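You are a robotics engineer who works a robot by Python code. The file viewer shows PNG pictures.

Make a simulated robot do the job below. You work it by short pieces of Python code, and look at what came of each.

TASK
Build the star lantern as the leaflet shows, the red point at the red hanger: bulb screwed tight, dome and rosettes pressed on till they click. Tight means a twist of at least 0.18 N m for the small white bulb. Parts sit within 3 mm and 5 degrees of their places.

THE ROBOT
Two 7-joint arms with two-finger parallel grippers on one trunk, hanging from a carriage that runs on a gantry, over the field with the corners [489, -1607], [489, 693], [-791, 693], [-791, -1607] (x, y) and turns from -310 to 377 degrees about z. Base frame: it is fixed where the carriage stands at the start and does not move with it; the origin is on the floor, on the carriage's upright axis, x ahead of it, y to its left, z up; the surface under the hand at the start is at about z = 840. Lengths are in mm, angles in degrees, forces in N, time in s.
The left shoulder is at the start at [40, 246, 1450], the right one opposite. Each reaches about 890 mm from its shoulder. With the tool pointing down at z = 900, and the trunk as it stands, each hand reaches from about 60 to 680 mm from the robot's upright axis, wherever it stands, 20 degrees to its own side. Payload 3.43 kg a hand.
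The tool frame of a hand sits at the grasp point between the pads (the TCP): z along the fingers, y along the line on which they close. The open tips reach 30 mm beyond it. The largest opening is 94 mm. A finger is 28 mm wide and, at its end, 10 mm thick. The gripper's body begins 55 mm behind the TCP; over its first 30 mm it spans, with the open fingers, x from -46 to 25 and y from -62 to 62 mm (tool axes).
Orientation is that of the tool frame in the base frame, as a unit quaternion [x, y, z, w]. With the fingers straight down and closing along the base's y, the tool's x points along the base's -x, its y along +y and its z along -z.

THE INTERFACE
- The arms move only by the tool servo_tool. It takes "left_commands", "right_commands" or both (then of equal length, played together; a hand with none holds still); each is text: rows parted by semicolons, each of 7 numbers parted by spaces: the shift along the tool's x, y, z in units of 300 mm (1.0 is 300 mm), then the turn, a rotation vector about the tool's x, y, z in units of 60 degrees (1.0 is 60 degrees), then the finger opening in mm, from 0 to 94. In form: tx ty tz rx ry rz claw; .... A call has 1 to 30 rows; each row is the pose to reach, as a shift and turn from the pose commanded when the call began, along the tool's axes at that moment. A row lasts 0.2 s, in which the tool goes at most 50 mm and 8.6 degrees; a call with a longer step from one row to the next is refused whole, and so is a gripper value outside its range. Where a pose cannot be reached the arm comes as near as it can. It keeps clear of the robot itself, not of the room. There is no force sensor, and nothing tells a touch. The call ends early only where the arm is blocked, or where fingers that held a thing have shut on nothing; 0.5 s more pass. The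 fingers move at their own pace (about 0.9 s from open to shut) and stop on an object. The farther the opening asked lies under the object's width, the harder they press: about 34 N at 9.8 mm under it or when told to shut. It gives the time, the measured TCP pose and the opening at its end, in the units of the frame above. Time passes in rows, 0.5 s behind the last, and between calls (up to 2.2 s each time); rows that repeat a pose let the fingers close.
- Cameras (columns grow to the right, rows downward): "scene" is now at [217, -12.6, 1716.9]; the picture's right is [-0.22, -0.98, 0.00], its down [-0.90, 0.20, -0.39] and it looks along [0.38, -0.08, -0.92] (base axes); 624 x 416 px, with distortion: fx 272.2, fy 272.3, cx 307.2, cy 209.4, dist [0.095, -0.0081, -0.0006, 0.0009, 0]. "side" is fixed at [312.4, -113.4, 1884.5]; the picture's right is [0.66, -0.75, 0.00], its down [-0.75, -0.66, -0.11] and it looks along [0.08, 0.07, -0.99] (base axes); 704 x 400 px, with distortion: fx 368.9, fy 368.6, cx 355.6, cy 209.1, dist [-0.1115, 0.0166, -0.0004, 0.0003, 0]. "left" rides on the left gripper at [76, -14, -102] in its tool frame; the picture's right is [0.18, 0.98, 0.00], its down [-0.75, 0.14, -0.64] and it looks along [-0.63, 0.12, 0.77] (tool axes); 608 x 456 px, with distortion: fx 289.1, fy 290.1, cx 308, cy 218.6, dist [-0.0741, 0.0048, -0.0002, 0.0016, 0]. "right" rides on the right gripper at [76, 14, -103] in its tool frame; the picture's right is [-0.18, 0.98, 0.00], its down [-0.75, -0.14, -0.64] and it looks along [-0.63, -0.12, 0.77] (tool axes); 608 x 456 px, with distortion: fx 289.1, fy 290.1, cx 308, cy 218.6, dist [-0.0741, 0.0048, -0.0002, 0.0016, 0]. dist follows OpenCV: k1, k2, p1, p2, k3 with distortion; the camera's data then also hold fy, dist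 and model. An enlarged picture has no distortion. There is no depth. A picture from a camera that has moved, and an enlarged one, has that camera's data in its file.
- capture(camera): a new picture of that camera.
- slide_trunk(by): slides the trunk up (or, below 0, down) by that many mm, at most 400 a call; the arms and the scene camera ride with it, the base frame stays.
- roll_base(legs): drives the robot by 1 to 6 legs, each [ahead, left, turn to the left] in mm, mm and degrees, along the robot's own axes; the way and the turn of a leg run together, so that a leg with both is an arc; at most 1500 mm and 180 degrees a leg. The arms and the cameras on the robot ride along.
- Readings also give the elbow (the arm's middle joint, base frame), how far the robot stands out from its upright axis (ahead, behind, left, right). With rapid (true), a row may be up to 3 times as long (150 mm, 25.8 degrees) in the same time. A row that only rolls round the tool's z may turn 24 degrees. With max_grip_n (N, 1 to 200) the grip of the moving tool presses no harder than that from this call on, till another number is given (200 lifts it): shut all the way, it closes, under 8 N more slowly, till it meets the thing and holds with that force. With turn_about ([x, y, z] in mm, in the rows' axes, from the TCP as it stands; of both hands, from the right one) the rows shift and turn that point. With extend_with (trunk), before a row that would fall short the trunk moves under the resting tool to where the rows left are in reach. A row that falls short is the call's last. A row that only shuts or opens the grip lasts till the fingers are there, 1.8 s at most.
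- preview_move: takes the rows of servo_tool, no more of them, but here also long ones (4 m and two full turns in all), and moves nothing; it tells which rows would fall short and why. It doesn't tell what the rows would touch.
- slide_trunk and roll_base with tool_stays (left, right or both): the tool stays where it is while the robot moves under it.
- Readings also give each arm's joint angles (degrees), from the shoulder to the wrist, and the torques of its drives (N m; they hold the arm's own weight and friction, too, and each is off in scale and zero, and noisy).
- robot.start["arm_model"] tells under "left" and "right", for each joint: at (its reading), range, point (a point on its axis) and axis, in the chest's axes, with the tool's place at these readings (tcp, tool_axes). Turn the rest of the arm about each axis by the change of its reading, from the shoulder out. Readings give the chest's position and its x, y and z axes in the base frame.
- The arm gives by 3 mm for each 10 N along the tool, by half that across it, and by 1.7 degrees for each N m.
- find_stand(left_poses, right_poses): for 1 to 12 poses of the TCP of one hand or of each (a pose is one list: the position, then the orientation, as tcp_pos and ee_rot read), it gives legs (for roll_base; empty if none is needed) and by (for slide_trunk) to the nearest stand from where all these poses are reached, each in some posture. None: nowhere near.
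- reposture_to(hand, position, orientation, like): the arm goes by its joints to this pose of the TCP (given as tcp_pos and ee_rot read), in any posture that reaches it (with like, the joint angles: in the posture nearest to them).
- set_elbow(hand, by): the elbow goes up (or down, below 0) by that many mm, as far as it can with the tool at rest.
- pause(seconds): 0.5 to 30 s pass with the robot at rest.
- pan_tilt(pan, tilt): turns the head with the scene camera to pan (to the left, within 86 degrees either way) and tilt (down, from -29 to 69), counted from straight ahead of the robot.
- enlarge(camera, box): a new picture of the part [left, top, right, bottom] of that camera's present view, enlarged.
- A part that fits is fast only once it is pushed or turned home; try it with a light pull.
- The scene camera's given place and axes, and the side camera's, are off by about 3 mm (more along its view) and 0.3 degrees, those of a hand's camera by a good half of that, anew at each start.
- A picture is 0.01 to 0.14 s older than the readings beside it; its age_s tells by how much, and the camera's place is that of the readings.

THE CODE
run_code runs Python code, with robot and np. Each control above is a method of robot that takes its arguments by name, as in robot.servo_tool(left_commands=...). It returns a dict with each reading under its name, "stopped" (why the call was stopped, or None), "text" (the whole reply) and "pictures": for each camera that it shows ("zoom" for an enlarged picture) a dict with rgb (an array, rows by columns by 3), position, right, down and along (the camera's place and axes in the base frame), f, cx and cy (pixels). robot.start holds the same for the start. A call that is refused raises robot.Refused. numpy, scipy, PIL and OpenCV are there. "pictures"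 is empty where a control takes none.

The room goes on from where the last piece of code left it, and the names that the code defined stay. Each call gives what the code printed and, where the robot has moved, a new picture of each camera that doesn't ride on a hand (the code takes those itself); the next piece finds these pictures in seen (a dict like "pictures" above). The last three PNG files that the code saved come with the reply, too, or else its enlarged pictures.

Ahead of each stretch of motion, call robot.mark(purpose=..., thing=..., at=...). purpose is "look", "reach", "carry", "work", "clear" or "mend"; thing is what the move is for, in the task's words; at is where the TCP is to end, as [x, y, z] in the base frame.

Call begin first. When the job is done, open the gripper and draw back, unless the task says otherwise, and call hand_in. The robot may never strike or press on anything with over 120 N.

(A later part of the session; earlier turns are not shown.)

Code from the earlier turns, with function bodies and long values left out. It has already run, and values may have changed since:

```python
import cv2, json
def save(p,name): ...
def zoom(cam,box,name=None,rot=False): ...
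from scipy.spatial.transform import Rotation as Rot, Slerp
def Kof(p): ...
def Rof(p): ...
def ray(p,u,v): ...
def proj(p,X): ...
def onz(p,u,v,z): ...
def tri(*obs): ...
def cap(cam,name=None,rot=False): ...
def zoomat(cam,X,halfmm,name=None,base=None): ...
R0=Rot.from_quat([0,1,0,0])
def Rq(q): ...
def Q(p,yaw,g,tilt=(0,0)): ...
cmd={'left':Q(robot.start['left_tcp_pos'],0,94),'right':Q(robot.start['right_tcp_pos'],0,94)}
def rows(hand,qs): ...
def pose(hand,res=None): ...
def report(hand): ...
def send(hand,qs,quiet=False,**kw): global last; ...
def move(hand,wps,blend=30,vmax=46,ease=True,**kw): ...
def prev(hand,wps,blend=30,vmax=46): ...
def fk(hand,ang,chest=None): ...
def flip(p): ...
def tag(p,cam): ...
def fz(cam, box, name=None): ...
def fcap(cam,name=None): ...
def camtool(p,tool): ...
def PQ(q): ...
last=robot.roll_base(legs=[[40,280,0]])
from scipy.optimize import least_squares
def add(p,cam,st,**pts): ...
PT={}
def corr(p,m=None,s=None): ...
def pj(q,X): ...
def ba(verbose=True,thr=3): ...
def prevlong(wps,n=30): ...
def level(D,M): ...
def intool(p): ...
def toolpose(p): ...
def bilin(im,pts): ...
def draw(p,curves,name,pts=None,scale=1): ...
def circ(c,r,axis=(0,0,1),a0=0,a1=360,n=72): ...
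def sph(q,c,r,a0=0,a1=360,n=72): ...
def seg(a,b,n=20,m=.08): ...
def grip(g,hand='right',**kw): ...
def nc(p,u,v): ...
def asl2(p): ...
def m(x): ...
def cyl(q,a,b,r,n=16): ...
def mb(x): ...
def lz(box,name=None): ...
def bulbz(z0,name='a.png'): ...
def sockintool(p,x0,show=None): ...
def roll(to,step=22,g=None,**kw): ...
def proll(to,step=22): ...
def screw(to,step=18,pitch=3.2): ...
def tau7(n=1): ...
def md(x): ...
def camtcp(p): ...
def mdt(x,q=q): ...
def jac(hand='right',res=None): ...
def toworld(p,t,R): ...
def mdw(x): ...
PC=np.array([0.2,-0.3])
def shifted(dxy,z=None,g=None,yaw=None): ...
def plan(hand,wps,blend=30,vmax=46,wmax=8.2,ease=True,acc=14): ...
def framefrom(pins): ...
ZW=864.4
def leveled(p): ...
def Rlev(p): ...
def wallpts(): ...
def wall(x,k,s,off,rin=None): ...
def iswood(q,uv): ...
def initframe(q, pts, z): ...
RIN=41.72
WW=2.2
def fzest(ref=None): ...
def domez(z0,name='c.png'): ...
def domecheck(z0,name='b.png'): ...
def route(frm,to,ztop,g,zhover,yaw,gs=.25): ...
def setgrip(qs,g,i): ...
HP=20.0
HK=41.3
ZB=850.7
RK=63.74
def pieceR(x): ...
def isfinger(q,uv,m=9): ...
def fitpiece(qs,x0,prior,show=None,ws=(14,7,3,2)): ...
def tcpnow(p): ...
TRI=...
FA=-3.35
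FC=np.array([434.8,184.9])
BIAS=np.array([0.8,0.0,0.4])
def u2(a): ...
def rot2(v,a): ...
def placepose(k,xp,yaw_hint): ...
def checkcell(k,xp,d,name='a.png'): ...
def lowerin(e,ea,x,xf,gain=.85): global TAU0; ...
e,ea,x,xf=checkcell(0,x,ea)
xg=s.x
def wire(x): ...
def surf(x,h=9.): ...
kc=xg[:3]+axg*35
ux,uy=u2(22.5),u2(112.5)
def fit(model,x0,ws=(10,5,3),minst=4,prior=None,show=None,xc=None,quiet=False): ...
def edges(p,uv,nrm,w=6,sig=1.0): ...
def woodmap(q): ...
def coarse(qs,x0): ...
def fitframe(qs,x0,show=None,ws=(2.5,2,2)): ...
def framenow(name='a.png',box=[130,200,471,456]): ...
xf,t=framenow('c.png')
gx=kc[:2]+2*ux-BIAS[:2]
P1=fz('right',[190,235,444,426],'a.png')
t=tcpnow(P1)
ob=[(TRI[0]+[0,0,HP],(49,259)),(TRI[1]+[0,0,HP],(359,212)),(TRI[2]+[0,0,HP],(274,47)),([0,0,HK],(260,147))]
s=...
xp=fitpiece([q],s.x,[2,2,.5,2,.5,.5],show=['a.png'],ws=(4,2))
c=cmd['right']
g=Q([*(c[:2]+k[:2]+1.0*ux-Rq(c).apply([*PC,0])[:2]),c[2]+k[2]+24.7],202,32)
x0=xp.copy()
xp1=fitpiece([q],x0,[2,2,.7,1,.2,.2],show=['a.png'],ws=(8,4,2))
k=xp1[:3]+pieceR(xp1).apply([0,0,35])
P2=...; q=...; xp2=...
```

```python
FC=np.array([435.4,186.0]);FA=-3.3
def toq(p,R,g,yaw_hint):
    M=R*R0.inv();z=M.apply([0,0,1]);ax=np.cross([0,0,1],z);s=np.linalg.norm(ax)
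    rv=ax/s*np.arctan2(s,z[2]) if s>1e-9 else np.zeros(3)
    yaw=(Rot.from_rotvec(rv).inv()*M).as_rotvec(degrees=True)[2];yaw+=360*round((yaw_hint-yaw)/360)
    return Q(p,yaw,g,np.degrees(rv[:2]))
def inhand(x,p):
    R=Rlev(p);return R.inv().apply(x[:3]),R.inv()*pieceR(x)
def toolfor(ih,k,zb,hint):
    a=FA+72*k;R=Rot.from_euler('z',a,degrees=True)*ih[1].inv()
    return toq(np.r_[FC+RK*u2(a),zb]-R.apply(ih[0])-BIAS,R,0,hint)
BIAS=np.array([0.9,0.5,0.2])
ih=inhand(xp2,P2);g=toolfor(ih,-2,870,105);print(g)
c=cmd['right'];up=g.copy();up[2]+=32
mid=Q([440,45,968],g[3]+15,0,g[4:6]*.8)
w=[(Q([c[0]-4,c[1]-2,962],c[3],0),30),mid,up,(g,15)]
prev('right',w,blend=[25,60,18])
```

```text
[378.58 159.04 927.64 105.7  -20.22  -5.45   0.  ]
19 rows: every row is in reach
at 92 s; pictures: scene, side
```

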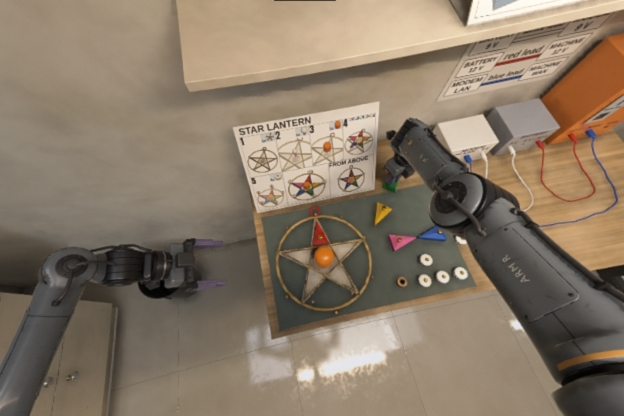

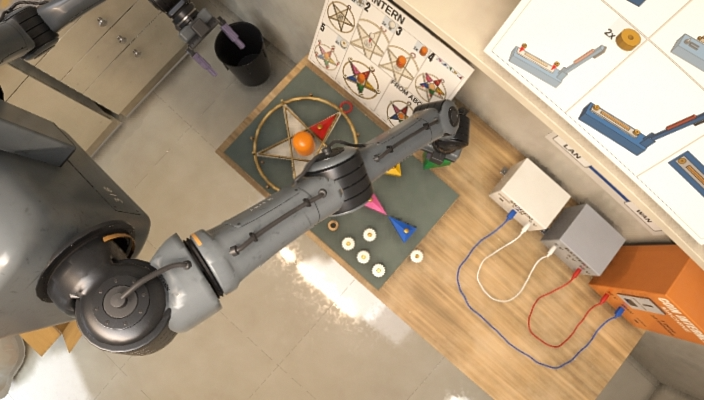

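```python
mid[2]=976
w=[(Q([c[0]-6,c[1]-2,974],c[3],0),30),mid,up,(g,15)]
robot.mark(purpose='carry',thing='green point',at=[g[0],g[1],912])
move('right',w,blend=[25,60,18])
xf,t=framenow('a.png',[130,170,471,426])
P3=fz('right',[190,215,444,406]);q=leveled(P3)
def fromhand(ih,p):
    R=Rlev(p);qq=toq(R.apply(ih[0]),R*ih[1]*R0,0,0);return qq[:6]
x0=fromhand(ih,P3);print(x0)
xp3=fitpiece([q],x0,[1,1,.3,2,1,1],show=['b.png'],ws=(8,4,2))
N3=lz([315,280,417,357],'c.png')
```

```text
right t 95.7 tcp [379.6 158.3 927.8] err [ 1.02 -0.74  0.16] rot err [-0.1   0.06  0.24] gap 12.4 stopped None
   q [77.5, 3.9, -130.2, 96.2, -72.0, -20.5, 82.0] tau [25.88, -0.17, 2.09, 4.27, -0.6, -0.34, -0.04] elbow [409.6, 38.6, 1354.7] chest [40.4, 281.8, 1448.8]
   fit [ 56.59  27.55 -61.86  -3.38] median px 0.21 inliers 309 of 314
frame at [436.17 186.2  864.94] -3.3832091266266997
[   2.27   -8.08  -57.82 -147.07   -0.11    0.04]
   fit [   2.36   -8.93  -57.71 -147.26   -1.48   -0.24] median px 0.22 inliers 59 of 66
at 96 s; pictures: scene, side, a.png, b.png, c.png
```

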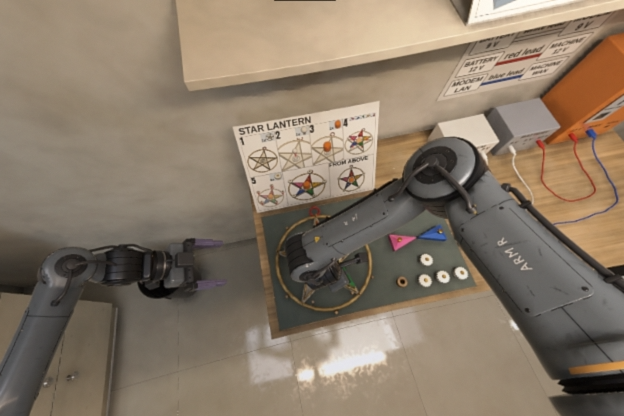

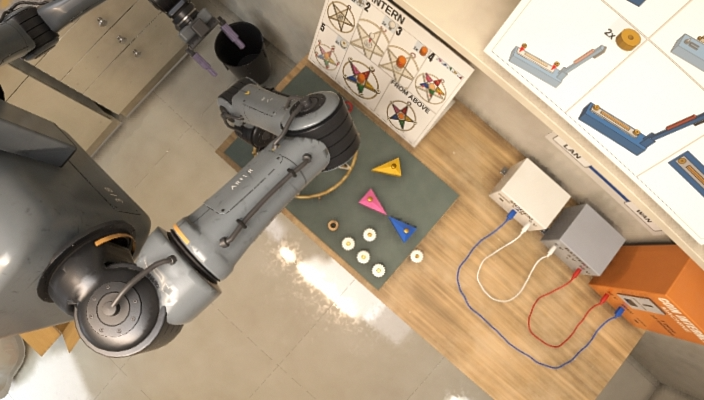

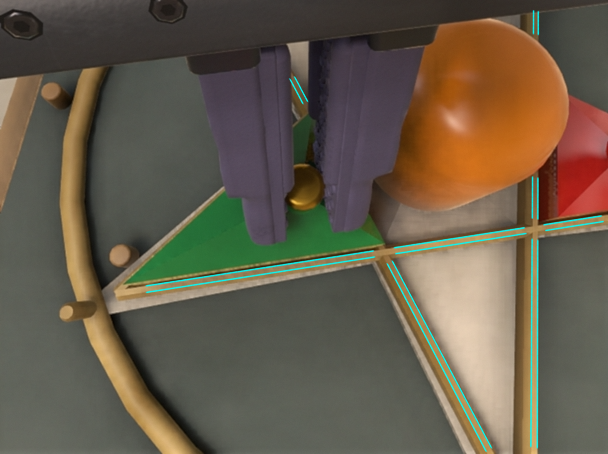

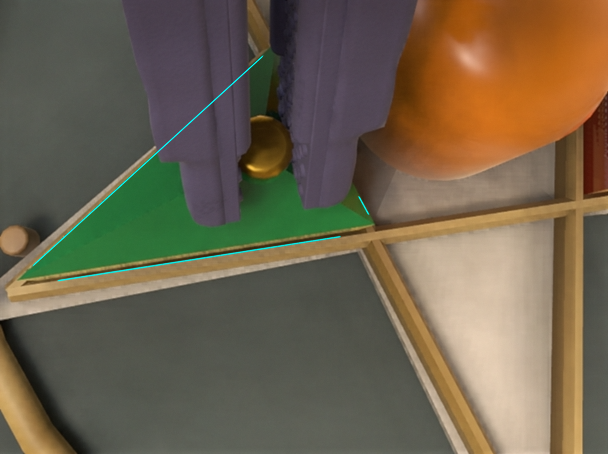

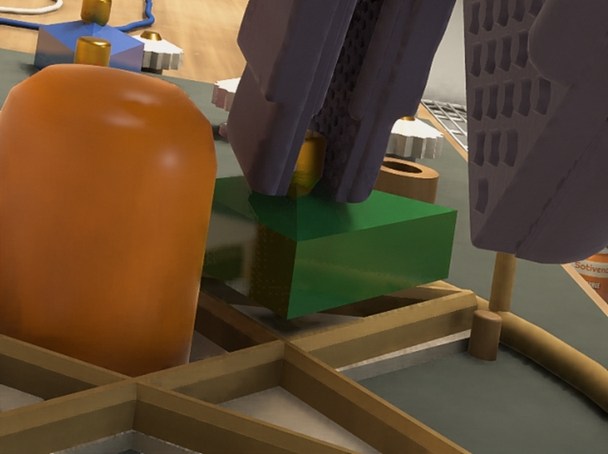

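```python
qb=corr(N3);xw=x0.copy();xw[:3]+=t
ob=[(TRI[2]+[0,0,HP],(297,241)),(TRI[2],(287,319)),(TRI[0]+[0,0,HP],(457,211)),(TRI[0],(449,277))]
for X,uv in ob: print(pj(qb,xw[:3]+pieceR(xw).apply(X))[0]-uv)
print('crossing',pj(qb,t+xf[:3]+np.r_[RIN/np.cos(np.radians(36))*u2(xf[3]+180),0])[0]-(283,341))
def celloff(k,x,xf):
    a=xf[3]+72*k;e=xf[:2]+RK*u2(a)-x[:2];ea=(a-x[3]+180)%360-180;print('cell minus piece',e,'angle',ea,'bottom over wall',x[2]-xf[2]);return e,ea
e,ea=celloff(-2,x0,xf)
lowerin(e,ea,x0,xf,gain=.75)
xf,t=framenow('a.png',[130,170,471,426])
P3=fz('right',[190,215,444,406],'b.png');celloff(-2,fromhand(ih,P3),xf)
N3=lz([315,280,417,357],'c.png')
```

```text
[-1.17 -0.61]
[-2.5  -1.17]
[-0.4  -1.98]
[-2.4  -0.06]
crossing [-2.64 -0.05]
cell minus piece [0.63 1.27] angle -0.3084455377154711 bottom over wall 4.0335967166379945
right t 96.8 tcp [378.6 159.8 913.3] err [-0.46 -0.19  0.59] rot err [-0.17 -0.02 -0.03] gap 12.4 stopped None
   q [75.8, 3.2, -130.8, 93.7, -71.0, -21.0, 81.3] tau [24.37, -1.1, 1.6, 4.39, -0.62, -0.26, -0.09] elbow [404.6, 40.7, 1343.5] chest [40.4, 281.7, 1448.8]
   push of the hand (N) [-0.7  -0.35 -1.15]
   fit [ 56.83  26.51 -47.97  -3.43] median px 0.23 inliers 311 of 344
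frame at [435.6  186.51 865.24] -3.429947386560065
cell minus piece [0.77 0.38] angle 0.19528592473812978 bottom over wall -9.836863386616173
at 97 s; pictures: scene, side, a.png, b.png, c.png
```

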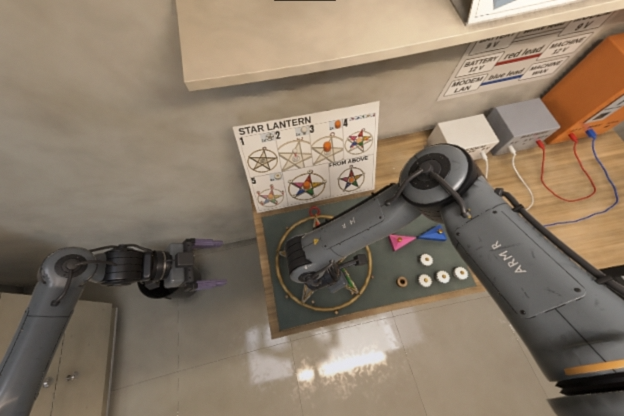

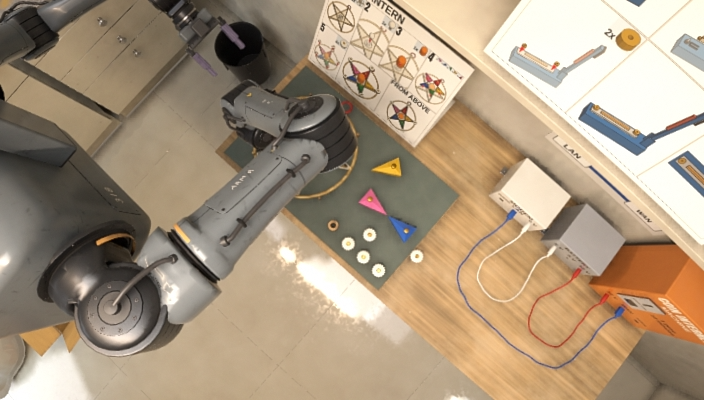

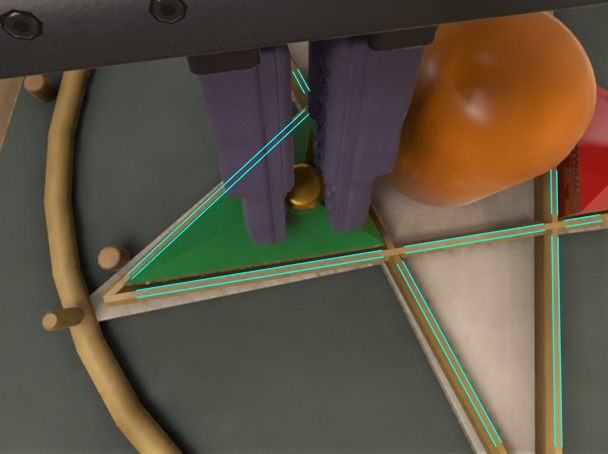

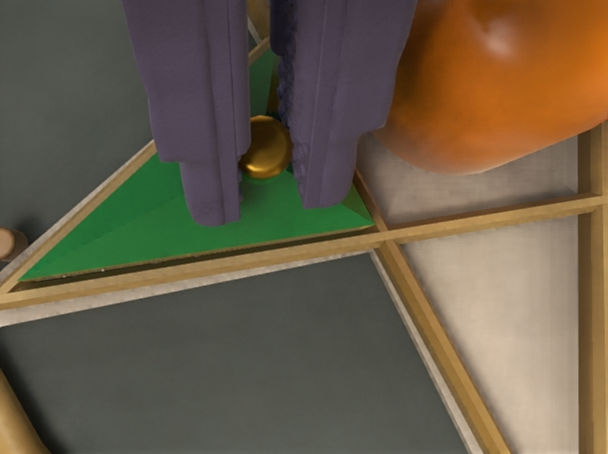

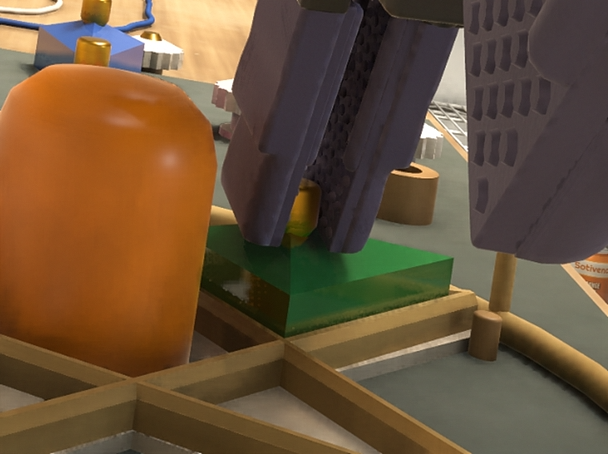

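```python
robot.mark(purpose='clear',thing='green point',at=[*cmd['right'][:2],965])
grip(21,quiet=True)
def goover(name,K,yaw,g=32,zh=932,ztop=968,zg=909.3):
    robot.mark(purpose='reach',thing=name,at=[K[0],K[1],zg])
    c=cmd['right'];xy=K[:2]-BIAS[:2]
    a=c.copy();a[2]=ztop
    qs=plan('right',[(a,35),Q([*xy,max(ztop-8,zh+22)],yaw,c[6]),(Q([*xy,zh],yaw,c[6]),20)],blend=[22,20])
    i=int(np.argmax(qs[:,2]>ztop-8))+1;send('right',setgrip(qs,g,i))
def seepiece(K,ang):
    p=fz('right',[190,265,444,456]);q=leveled(p);t=tcpnow(p);print('off aim',t-cmd['right'][:3])
    return fitpiece([q],[K[0]-t[0],K[1]-t[1],ZB-t[2],ang],[3,3,.6,3],show=['a.png'],ws=(10,5,3,2))
K=PT['pinkK']
goover('pink point',K,90)
xp=seepiece(K,-90)
lz([315,280,417,357],'c.png')
```

```text
right t 100.2 tcp [439.7 -56.7 932.1] err [1.57 1.18 0.1 ] rot err [-0.24  0.08  0.16] gap 32.3 stopped None
   q [77.7, 52.7, -121.9, 97.0, -49.3, -12.1, 41.9] tau [23.11, 2.13, 2.67, 2.72, 0.15, -0.3, -0.06] elbow [299.3, -218.7, 1384.7] chest [39.3, 281.8, 1450.2]
off aim [ 1.57  1.53 -0.54]
   fit [ -0.28  -0.16 -80.3  -90.04] median px 0.25 inliers 101 of 101
at 100 s; pictures: scene, side, a.png, c.png
```

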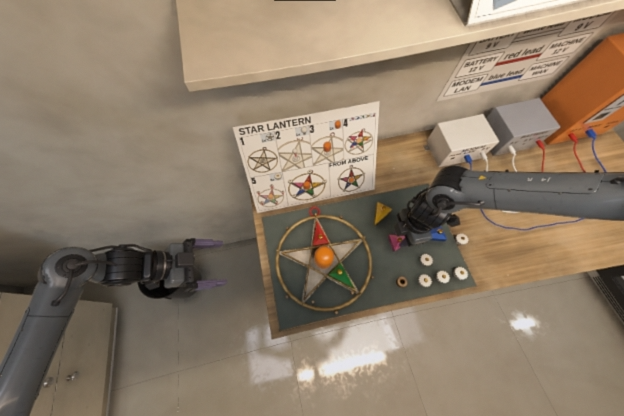

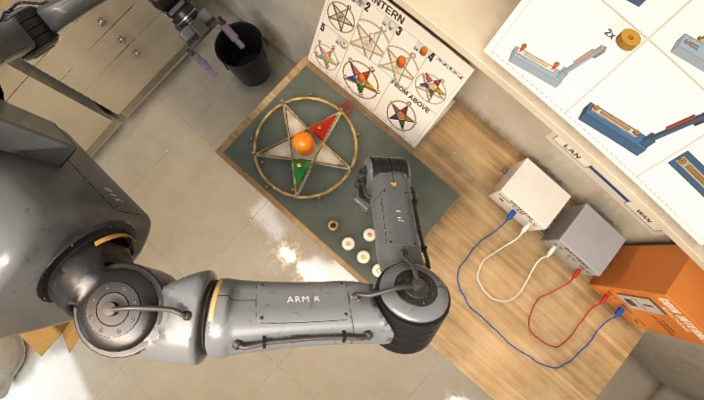

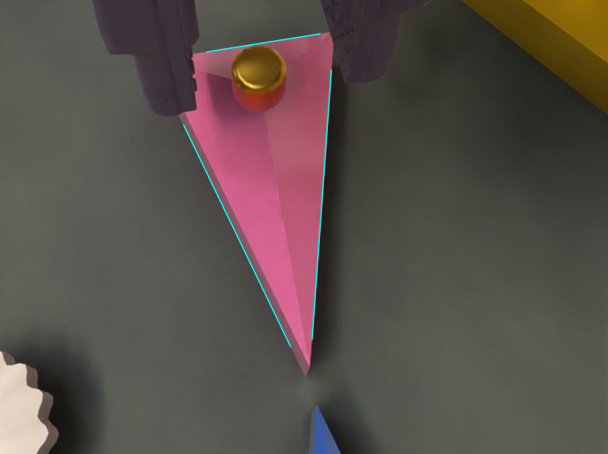

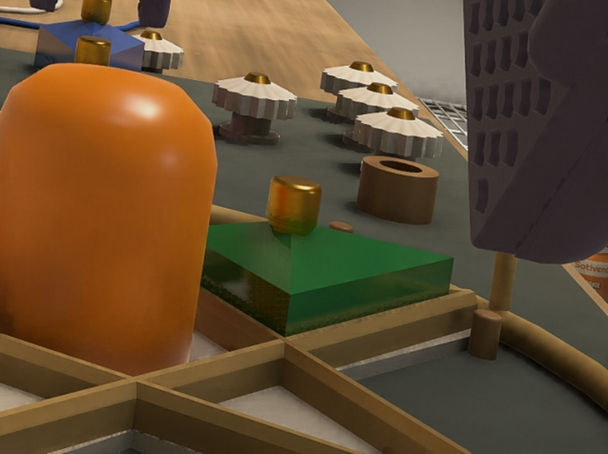

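```python
def pick(xp):
    c=cmd['right'].copy();g=c.copy();g[:2]+=.8*(xp[:2]-Rq(c).apply([*PC,0])[:2]);g[2]+=xp[2]+58.2
    move('right',[(g,12)],quiet=True)
    grip(0,max_grip_n=20)
    assert 11<last['right_finger_gap']<15
    p=fz('right',[190,265,444,456]);q=leveled(p)
    x=fitpiece([q],[0,0,-58.3,xp[3]],[3,3,.2,3],show=['c.png'],ws=(10,5,3,2))
    return inhand(x,p)
def carry(name,ih,k,hint,ztop,via=None):
    g=toolfor(ih,k,869.5,hint);g[4:6]=0;c=cmd['right']
    robot.mark(purpose='carry',thing=name,at=[g[0],g[1],913])
    a=c.copy();a[2]=ztop;b=g.copy();b[2]=ztop
    w=[(a,35)]+([via] if via is not None else [])+[b,(g,22)]
    move('right',w,blend=[35]+([60] if via is not None else [])+[15])
def seecell(ih,k):
    xf,t=framenow('a.png')
    p=fz('right',[190,265,444,456]);q=leveled(p);x0=fromhand(ih,p)[:4]
    x=fitpiece([q],x0,[1,1,.05,1],show=['b.png'],ws=(3,2));print('   as gripped',x0)
    return (*celloff(k,x,xf),x,xf)
BIAS=np.array([1.0,0.5,0.1]);FC=np.array([435.6,186.2]);FA=-3.38
ih=pick(xp)
carry('pink point',ih,1,248,998)
e,ea,x,xf=seecell(ih,1)
```

```text
right t 102.3 tcp [439.2 -58.4 909.3] err [ 1.54 -0.55 -0.6 ] rot err [-0.24  0.08  0.16] gap 12.8 stopped None
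   q [74.8, 51.1, -122.1, 93.7, -46.7, -12.2, 40.6] tau [23.9, 2.76, 2.51, 3.46, 0.17, -0.29, -0.06] elbow [303.4, -211.8, 1374.5] chest [39.3, 281.6, 1450.2]
   fit [ -0.18   0.06 -58.3  -90.02] median px 0.21 inliers 25 of 25
right t 108.3 tcp [458.2 244.7 927.3] err [ 0.51 -0.48 -0.4 ] rot err [-0.25 -0.03 -0.21] gap 12.7 stopped None
   q [78.1, 6.7, -123.7, 82.5, -54.0, -7.5, -81.5] tau [29.71, -0.57, 3.21, 3.0, 0.15, -0.18, 0.01] elbow [408.3, 22.7, 1365.1] chest [40.3, 281.0, 1452.5]
   fit [-23.42 -59.06 -62.24  -3.42] median px 0.22 inliers 408 of 418
frame at [434.69 186.24 864.79] -3.421774842775163
   fit [ -0.65  -1.25 -58.3   68.41] median px 0.1 inliers 65 of 65
   as gripped [ -0.02  -0.5  -58.3   68.36]
cell minus piece [0.51 1.52] angle 0.16383608343130618 bottom over wall 3.945229384469947
at 108 s; pictures: scene, side, c.png, a.png, b.png
```

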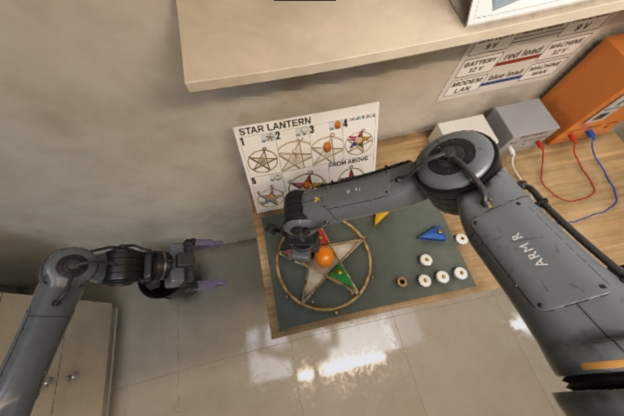

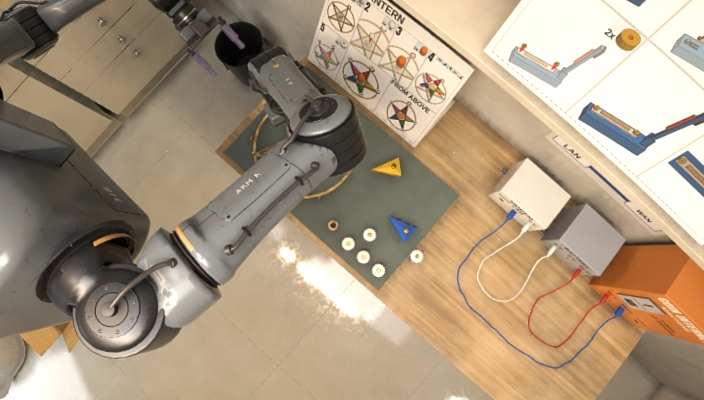

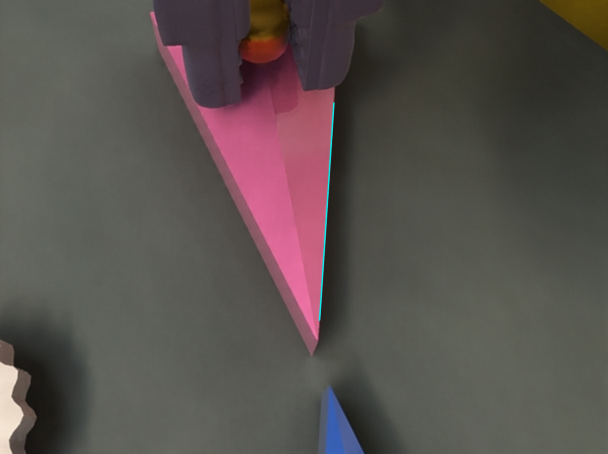

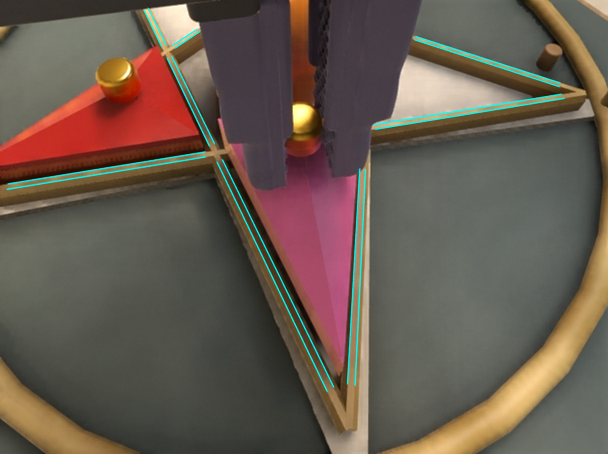

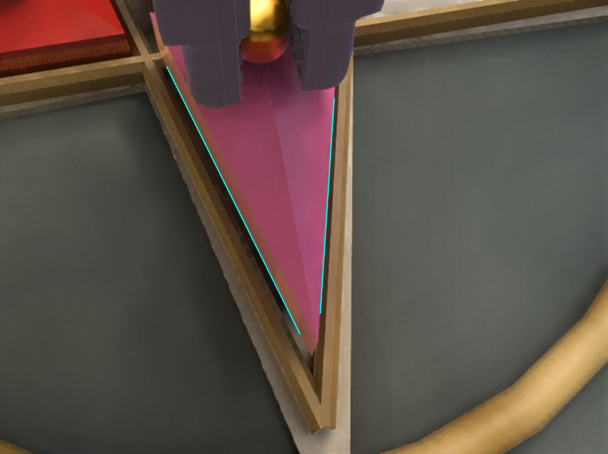

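```python
ih=inhand(x,fz('right',[190,265,444,456]))
F=lowerin(e,ea,x,xf,gain=.8)
e,ea,x,xf=seecell(ih,1)
lz([250,285,370,375],'c.png')
```

```text
right t 109.4 tcp [457.8 246.1 913.6] err [-0.3  -0.29  0.75] rot err [-0.16  0.03  0.2 ] gap 12.7 stopped None
   q [76.5, 5.7, -124.5, 80.0, -52.8, -7.4, -83.0] tau [26.83, -0.55, 2.64, 2.34, 0.38, -0.25, -0.12] elbow [404.9, 30.8, 1353.5] chest [40.3, 280.9, 1452.5]
   push of the hand (N) [ 0.57  0.89 -6.26]
   fit [-23.4  -60.75 -48.08  -3.29] median px 0.23 inliers 361 of 364
frame at [434.9  185.86 864.84] -3.2852903152610495
   fit [ -0.71  -1.21 -58.3   68.73] median px 0.04 inliers 62 of 62
   as gripped [ -0.74  -1.15 -58.3   68.98]
cell minus piece [ 0.45 -0.15] angle -0.019470450541007267 bottom over wall -10.214079611818562
at 109 s; pictures: scene, side, a.png, b.png, c.png
```

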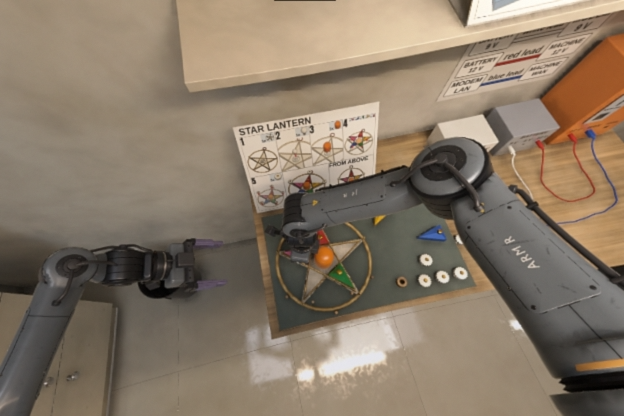

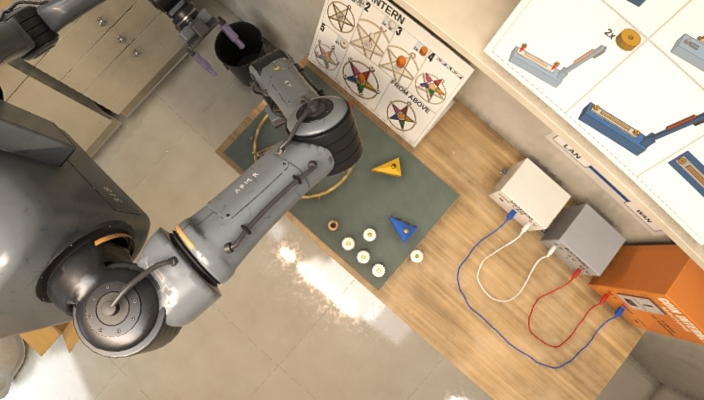

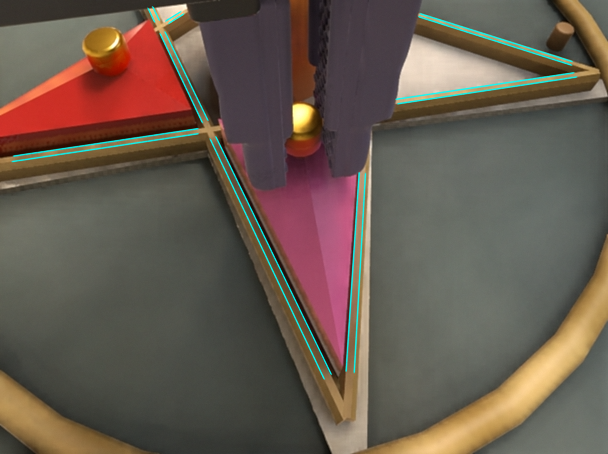

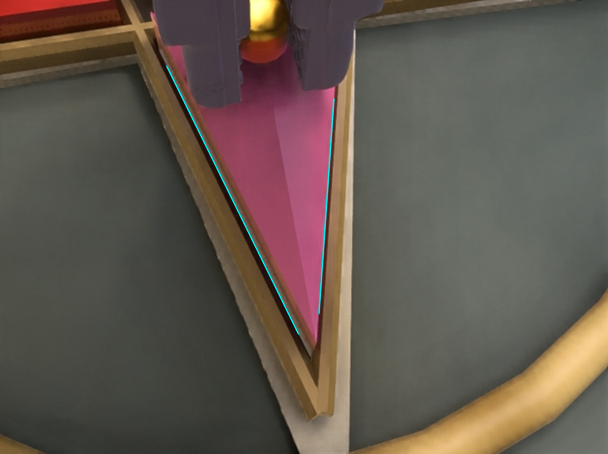

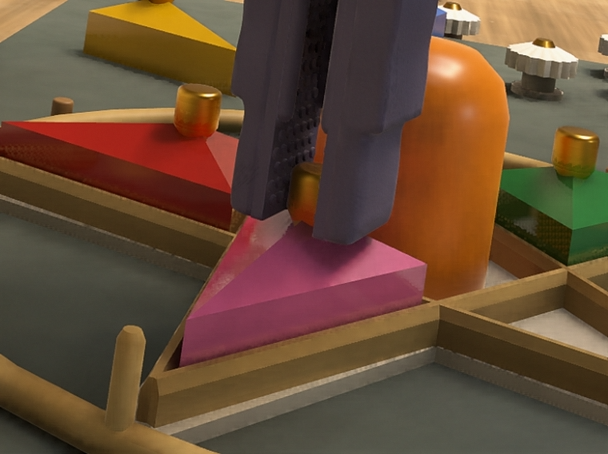

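```python
K=PT['blueK']
prevlong([Q([458,246,978],248,32),Q([K[0],K[1],970],266,32),Q([K[0],K[1],909],266,32),Q([K[0],K[1],990],266,32),Q([386,226,990],317,32),Q([386,226,912],317,32),Q([386,226,978],317,32),Q([552,-45,970],300,32),Q([552,-45,909],300,32)])
robot.mark(purpose='clear',thing='pink point',at=[*cmd['right'][:2],975])
grip(32,quiet=True)
goover('blue point',K,266,ztop=978)
xp=seepiece(K,90)
```

```text
35 every row is in reach
right t 114.2 tcp [ 440.5 -187.8  932.5] err [2.82 0.12 0.5 ] rot err [ 0.09  0.24 -0.13] gap 31.6 stopped None
   q [79.2, 63.3, -124.6, 87.0, -45.7, -2.6, -151.8] tau [22.18, 2.9, 2.54, 1.77, 0.09, -0.23, -0.01] elbow [248.8, -256.6, 1398.9] chest [39.7, 281.9, 1449.4]
off aim [ 3.38 -0.17  0.44]
   fit [ -4.05   0.51 -81.96  87.71] median px 0.63 inliers 35 of 62
at 114 s; pictures: scene, side, a.png
```

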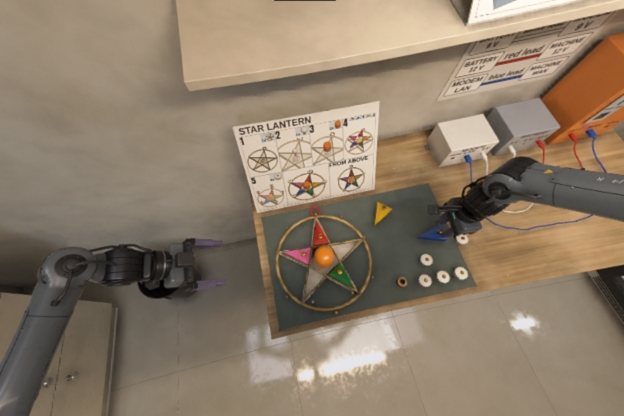

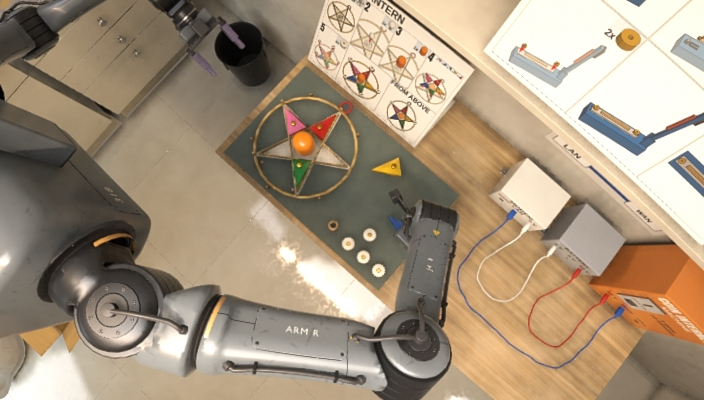

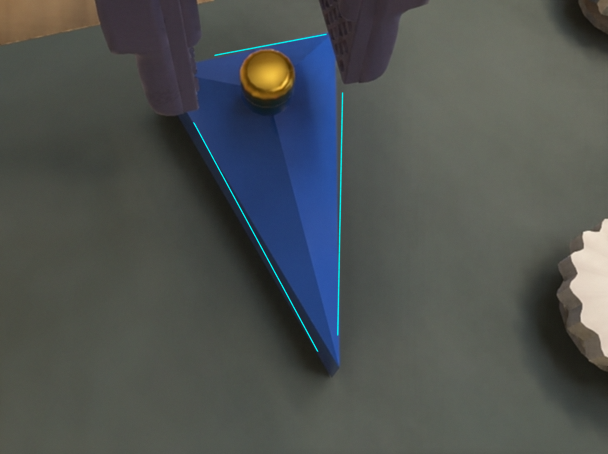

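```python
def seepiece2(kuv,tuv,zb=None,name='a.png'):
    p=fz('right',[190,265,444,456]);q=leveled(p);zb=ZB-tcpnow(p)[2]+.3 if zb is None else zb
    k=onz(q,*kuv,zb+HK);tp=onz(q,*tuv,zb);d=tp-k;print(k,tp,np.linalg.norm(d[:2]))
    return fitpiece([q],[k[0],k[1],zb,np.degrees(np.arctan2(d[1],d[0]))],[2,2,.5,2],show=[name],ws=(3,2,2))
xp=seepiece2((267,70),(332,378))
assert fit.inl>75
ih=pick(xp)
```

```text
[ -1.82   0.85 -40.14] [ -1.92  63.26 -81.44] 62.41206461035502
   fit [ -1.74   1.5  -81.08  89.97] median px 0.24 inliers 93 of 94
right t 116.5 tcp [ 438.6 -188.9  909.4] err [ 2.08 -2.    0.28] rot err [ 0.08  0.08 -0.13] gap 12.6 stopped None
   q [75.7, 61.0, -124.7, 83.8, -42.5, -2.1, -151.9] tau [21.65, 3.12, 2.34, 1.05, 0.19, -0.2, -0.08] elbow [258.4, -248.4, 1385.4] chest [39.7, 281.9, 1449.4]
   fit [ -0.58   0.94 -58.3   89.58] median px 0.02 inliers 65 of 65
at 117 s; pictures: scene, side, a.png, c.png
```

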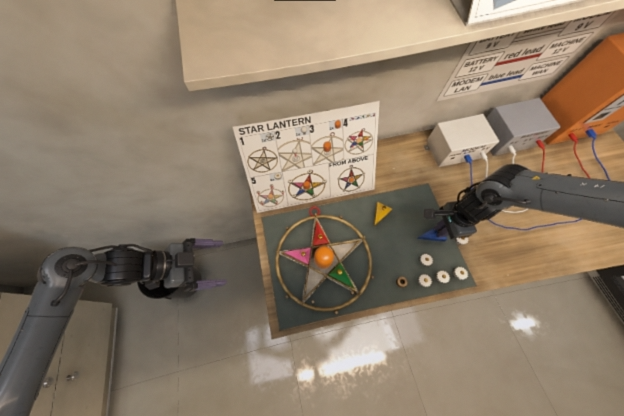

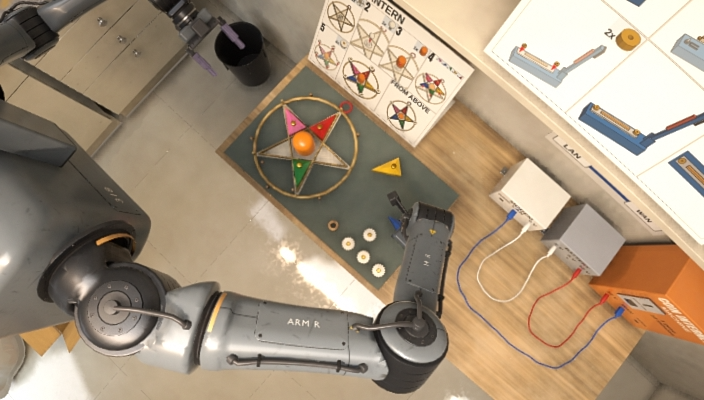

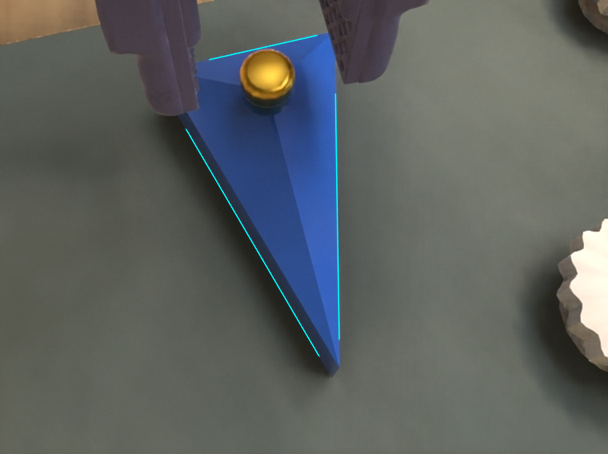

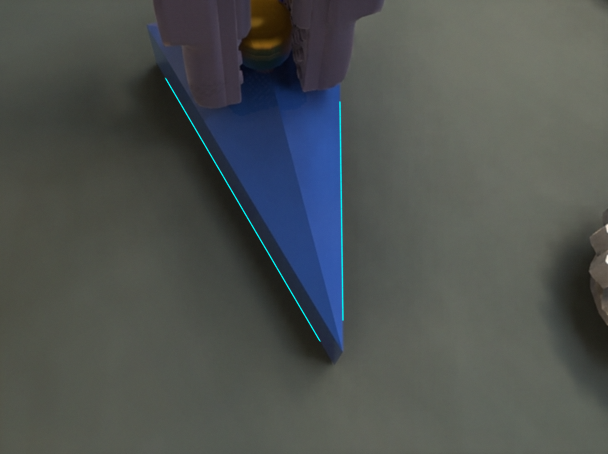

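```python
BIAS=np.array([0.8,-0.2,0.1]);FC=np.array([435.3,186.1])
carry('blue point',ih,2,317,994)
e,ea,x,xf=seecell(ih,2)
```

```text
right t 120.9 tcp [386.4 228.  927. ] err [ 0.07  1.4  -0.7 ] rot err [0.04 0.11 0.27] gap 12.6 stopped None
   q [74.8, 13.2, -121.0, 97.0, -57.2, -18.5, -144.7] tau [25.86, -0.76, 2.99, 4.41, 0.02, -0.21, -0.03] elbow [399.5, -16.4, 1345.6] chest [39.7, 281.9, 1449.9]
   fit [ 46.43 -38.39 -61.49  -3.43] median px 0.36 inliers 223 of 300
frame at [433.22 189.51 864.77] -3.4342365213615533
   fit [ -1.13   0.28 -58.3  140.77] median px 0.2 inliers 48 of 48
   as gripped [ -1.11   0.26 -58.3  140.76]
cell minus piece [-1.66  1.82] angle -0.19944117677684403 bottom over wall 3.1904451667206715
at 121 s; pictures: scene, side, a.png, b.png
```

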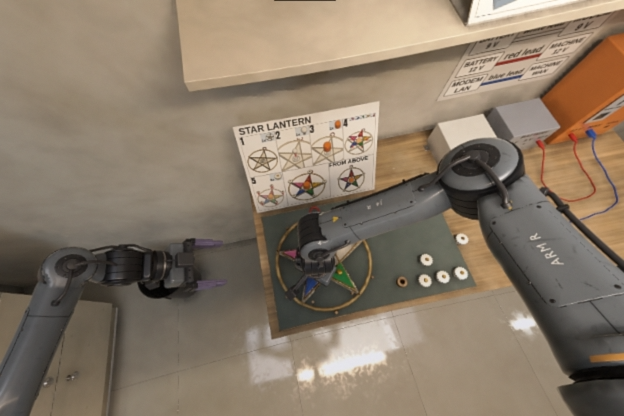

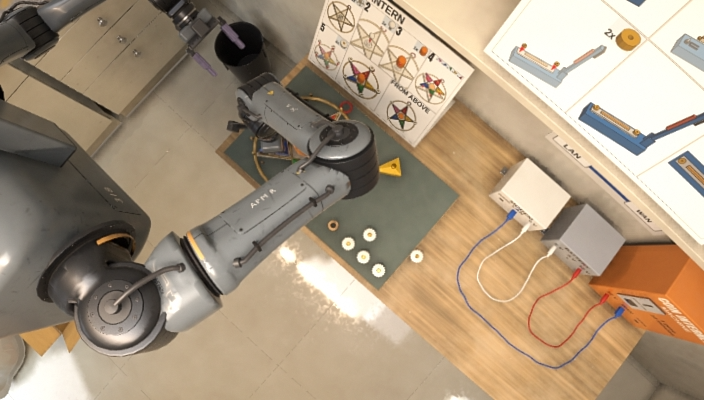

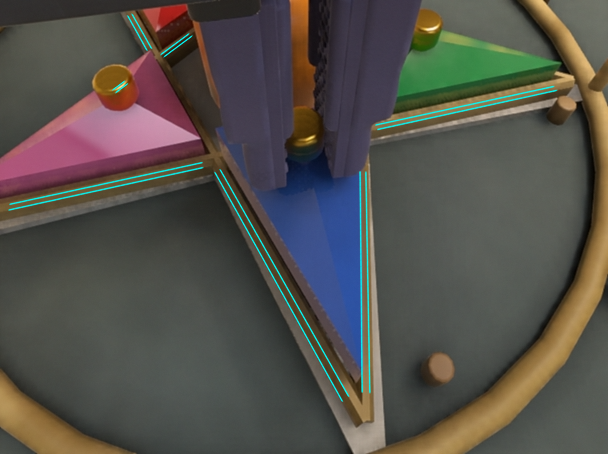

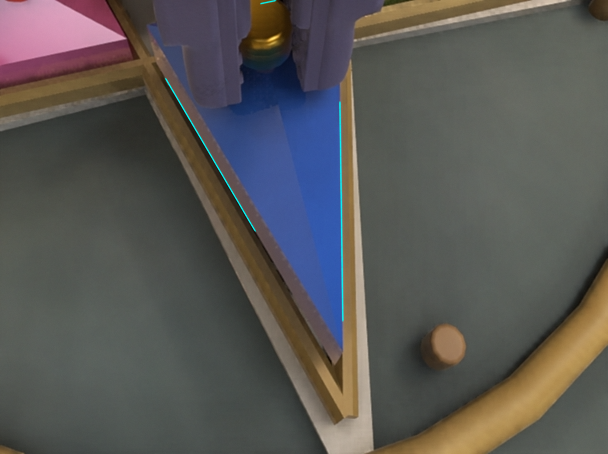

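```python
def fitframe(qs,x0,show=None,ws=(2.5,2)):
    x0=np.array(x0,float);xc=coarse(qs,x0);vis=[]
    for q in qs:
        for k,s in wallpts():
            s=s[::2];C=wall(x0,k,s,0);ok=(iswood(q,pj(q,C))|iswood(q,pj(q,wall(xc,k,s,0))))&((C-q['position'])@q['along']>20)
            if ok.sum()>3: vis.append((q,k,s[ok]))
    mod=lambda y:[(q,wall(y,k,s,o*WW/2)) for q,k,s in vis for o in(-1,1)];out=[]
    for st in [xc]+[x0+[a,b,0,0] for a in(-1.2,0,1.2) for b in(-1.2,0,1.2)]:
        y=fit(mod,st,ws=ws,minst=3,prior=[5,5,.8,1],xc=x0,quiet=True);out.append((fit.inl,y))
    out.sort(key=lambda o:-o[0]);print([(o[0],*o[1][:2].round(1).tolist()) for o in out])
    return fit(mod,out[0][1],ws=(2,),minst=3,prior=[5,5,.8,1],xc=x0,show=show)
ZW=864.7
e,ea,x,xf=seecell(ih,2)
N3=lz([325,290,435,373],'c.png')
```

```text
[(152, 48.1, -41.2), (150, 48.2, -41.2), (141, 48.2, -41.3), (133, 50.1, -42.0), (127, 49.6, -39.6), (118, 49.4, -43.1), (114, 46.8, -42.8), (99, 47.6, -42.1), (97, 49.1, -43.4), (92, 45.9, -40.1)]
   fit [ 48.18 -41.26 -61.63  -3.37] median px 0.24 inliers 150 of 173
frame at [434.97 186.65 864.63] -3.3706110831522946
   fit [ -1.1    0.26 -58.3  140.79] median px 0.19 inliers 49 of 49
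   as gripped [ -1.11   0.26 -58.3  140.76]
cell minus piece [-0.   -1.09] angle -0.1573929367580149 bottom over wall 3.3341021361592595
at 121 s; pictures: a.png, b.png, c.png
```

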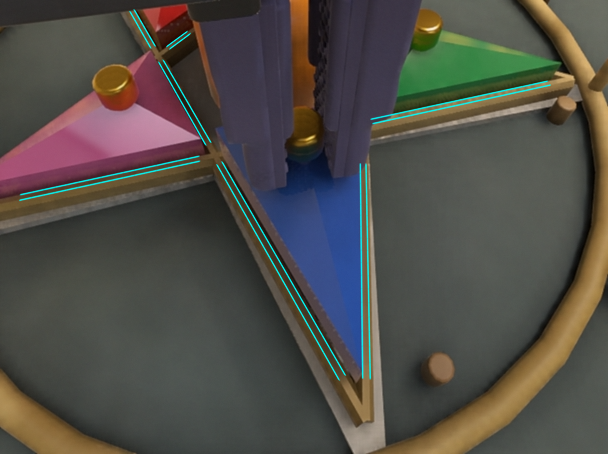

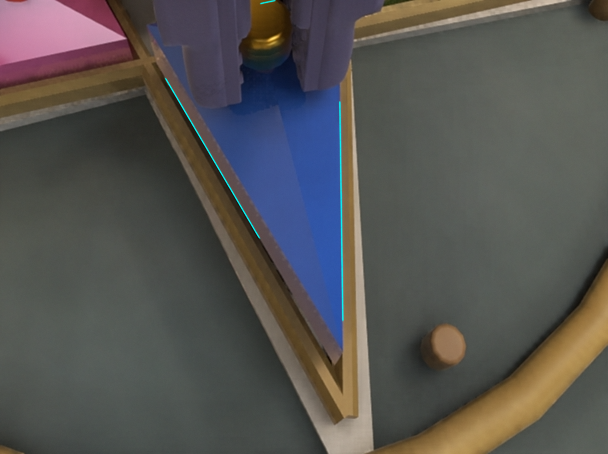

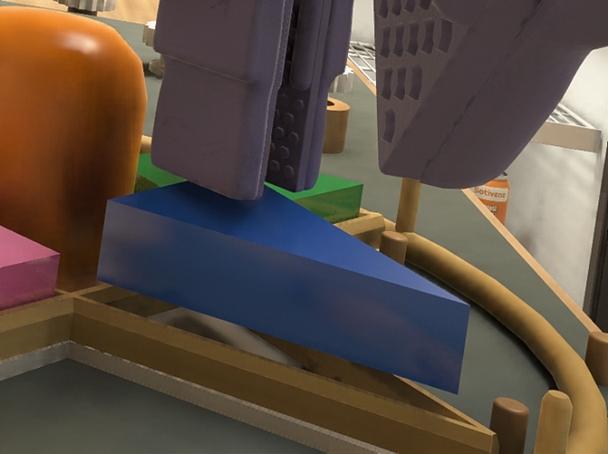

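```python
F=lowerin(e,ea,x,xf,gain=.8)
e,ea,x,xf=seecell(ih,2)
N3=lz([325,290,435,373],'c.png')
```

```text
right t 122.1 tcp [386.4 224.6 913.9] err [ 0.07 -1.13  0.43] rot err [0.04 0.11 0.42] gap 12.6 stopped None
   q [73.4, 12.9, -121.9, 94.9, -55.5, -18.9, -146.2] tau [25.72, -0.46, 2.91, 4.49, -0.01, -0.11, -0.11] elbow [396.5, -14.2, 1337.3] chest [39.7, 281.9, 1449.9]
   push of the hand (N) [-0.39 -0.12  0.04]
[(129, 48.6, -39.9), (128, 49.0, -40.0), (117, 50.0, -38.1), (102, 47.0, -36.9), (96, 49.7, -38.2), (89, 46.6, -39.2), (85, 47.2, -37.3), (82, 46.7, -39.2), (78, 48.3, -38.6), (73, 48.8, -37.6)]
   fit [ 48.64 -39.84 -48.25  -3.32] median px 0.2 inliers 126 of 133
frame at [435.69 184.92 865.29] -3.316036931144948
   fit [ -1.15   0.36 -58.3  140.75] median px 0.06 inliers 61 of 61
   as gripped [ -1.08   0.26 -58.3  140.76]
cell minus piece [0.47 0.19] angle -0.06825729513585088 bottom over wall -10.051179795433036
at 122 s; pictures: scene, side, a.png, b.png, c.png
```

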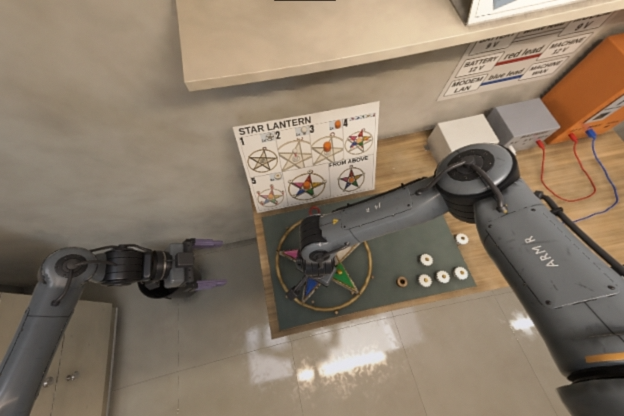

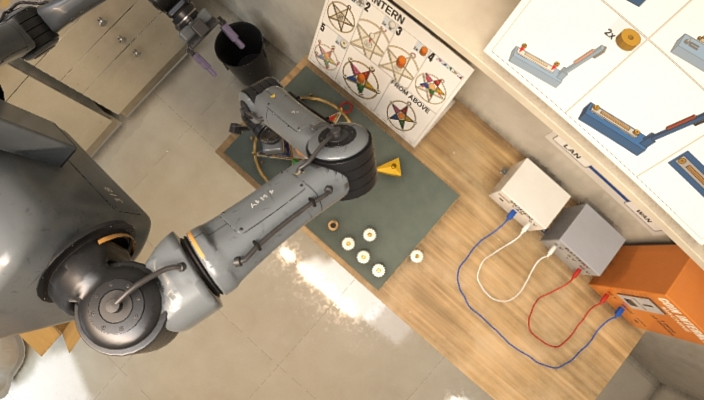

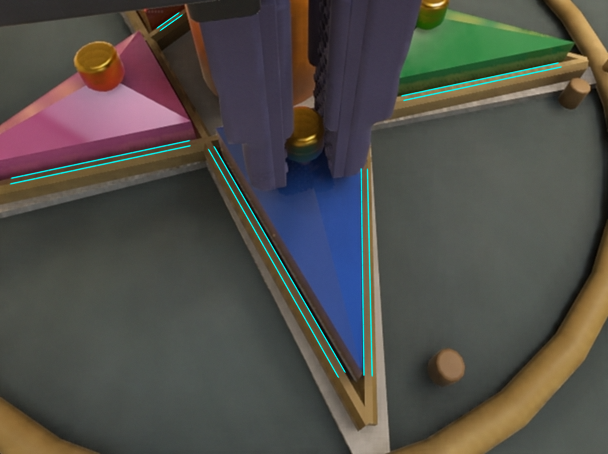

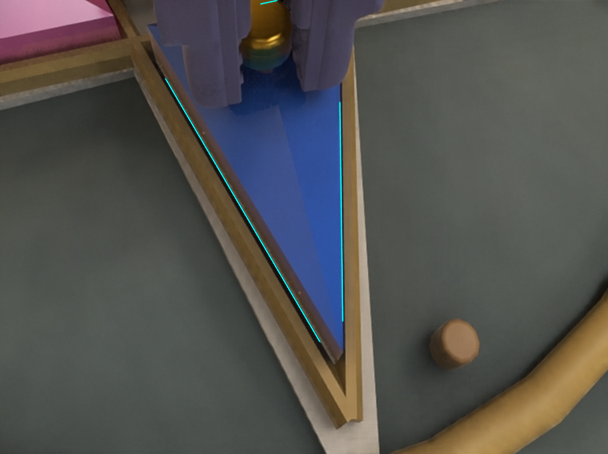

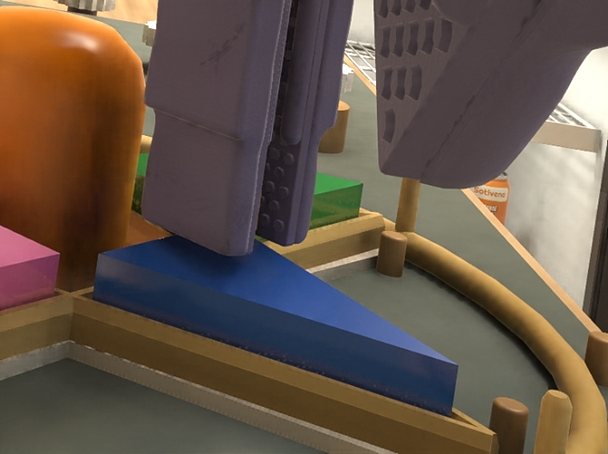

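```python
K=PT['yelK'];BIAS=np.array([1.5,0.3,0.1])
robot.mark(purpose='clear',thing='blue point',at=[*cmd['right'][:2],975])
grip(32,quiet=True)
goover('yellow point',K,298,ztop=980)
xp=seepiece(K,138.1)
```

```text
right t 126.3 tcp [552.2 -47.  931.1] err [ 1.73 -1.24 -0.9 ] rot err [-0.04  0.16  0.41] gap 31.4 stopped None
   q [79.2, 37.4, -122.9, 72.6, -49.9, 2.8, -169.6] tau [30.21, 1.75, 2.26, 0.72, 0.21, -0.29, 0.0] elbow [355.2, -147.0, 1382.1] chest [39.7, 281.9, 1449.9]
off aim [ 1.34 -0.44 -0.99]
   fit [ -0.72   1.27 -79.86 138.19] median px 0.25 inliers 106 of 106
at 126 s; pictures: scene, side, a.png
```

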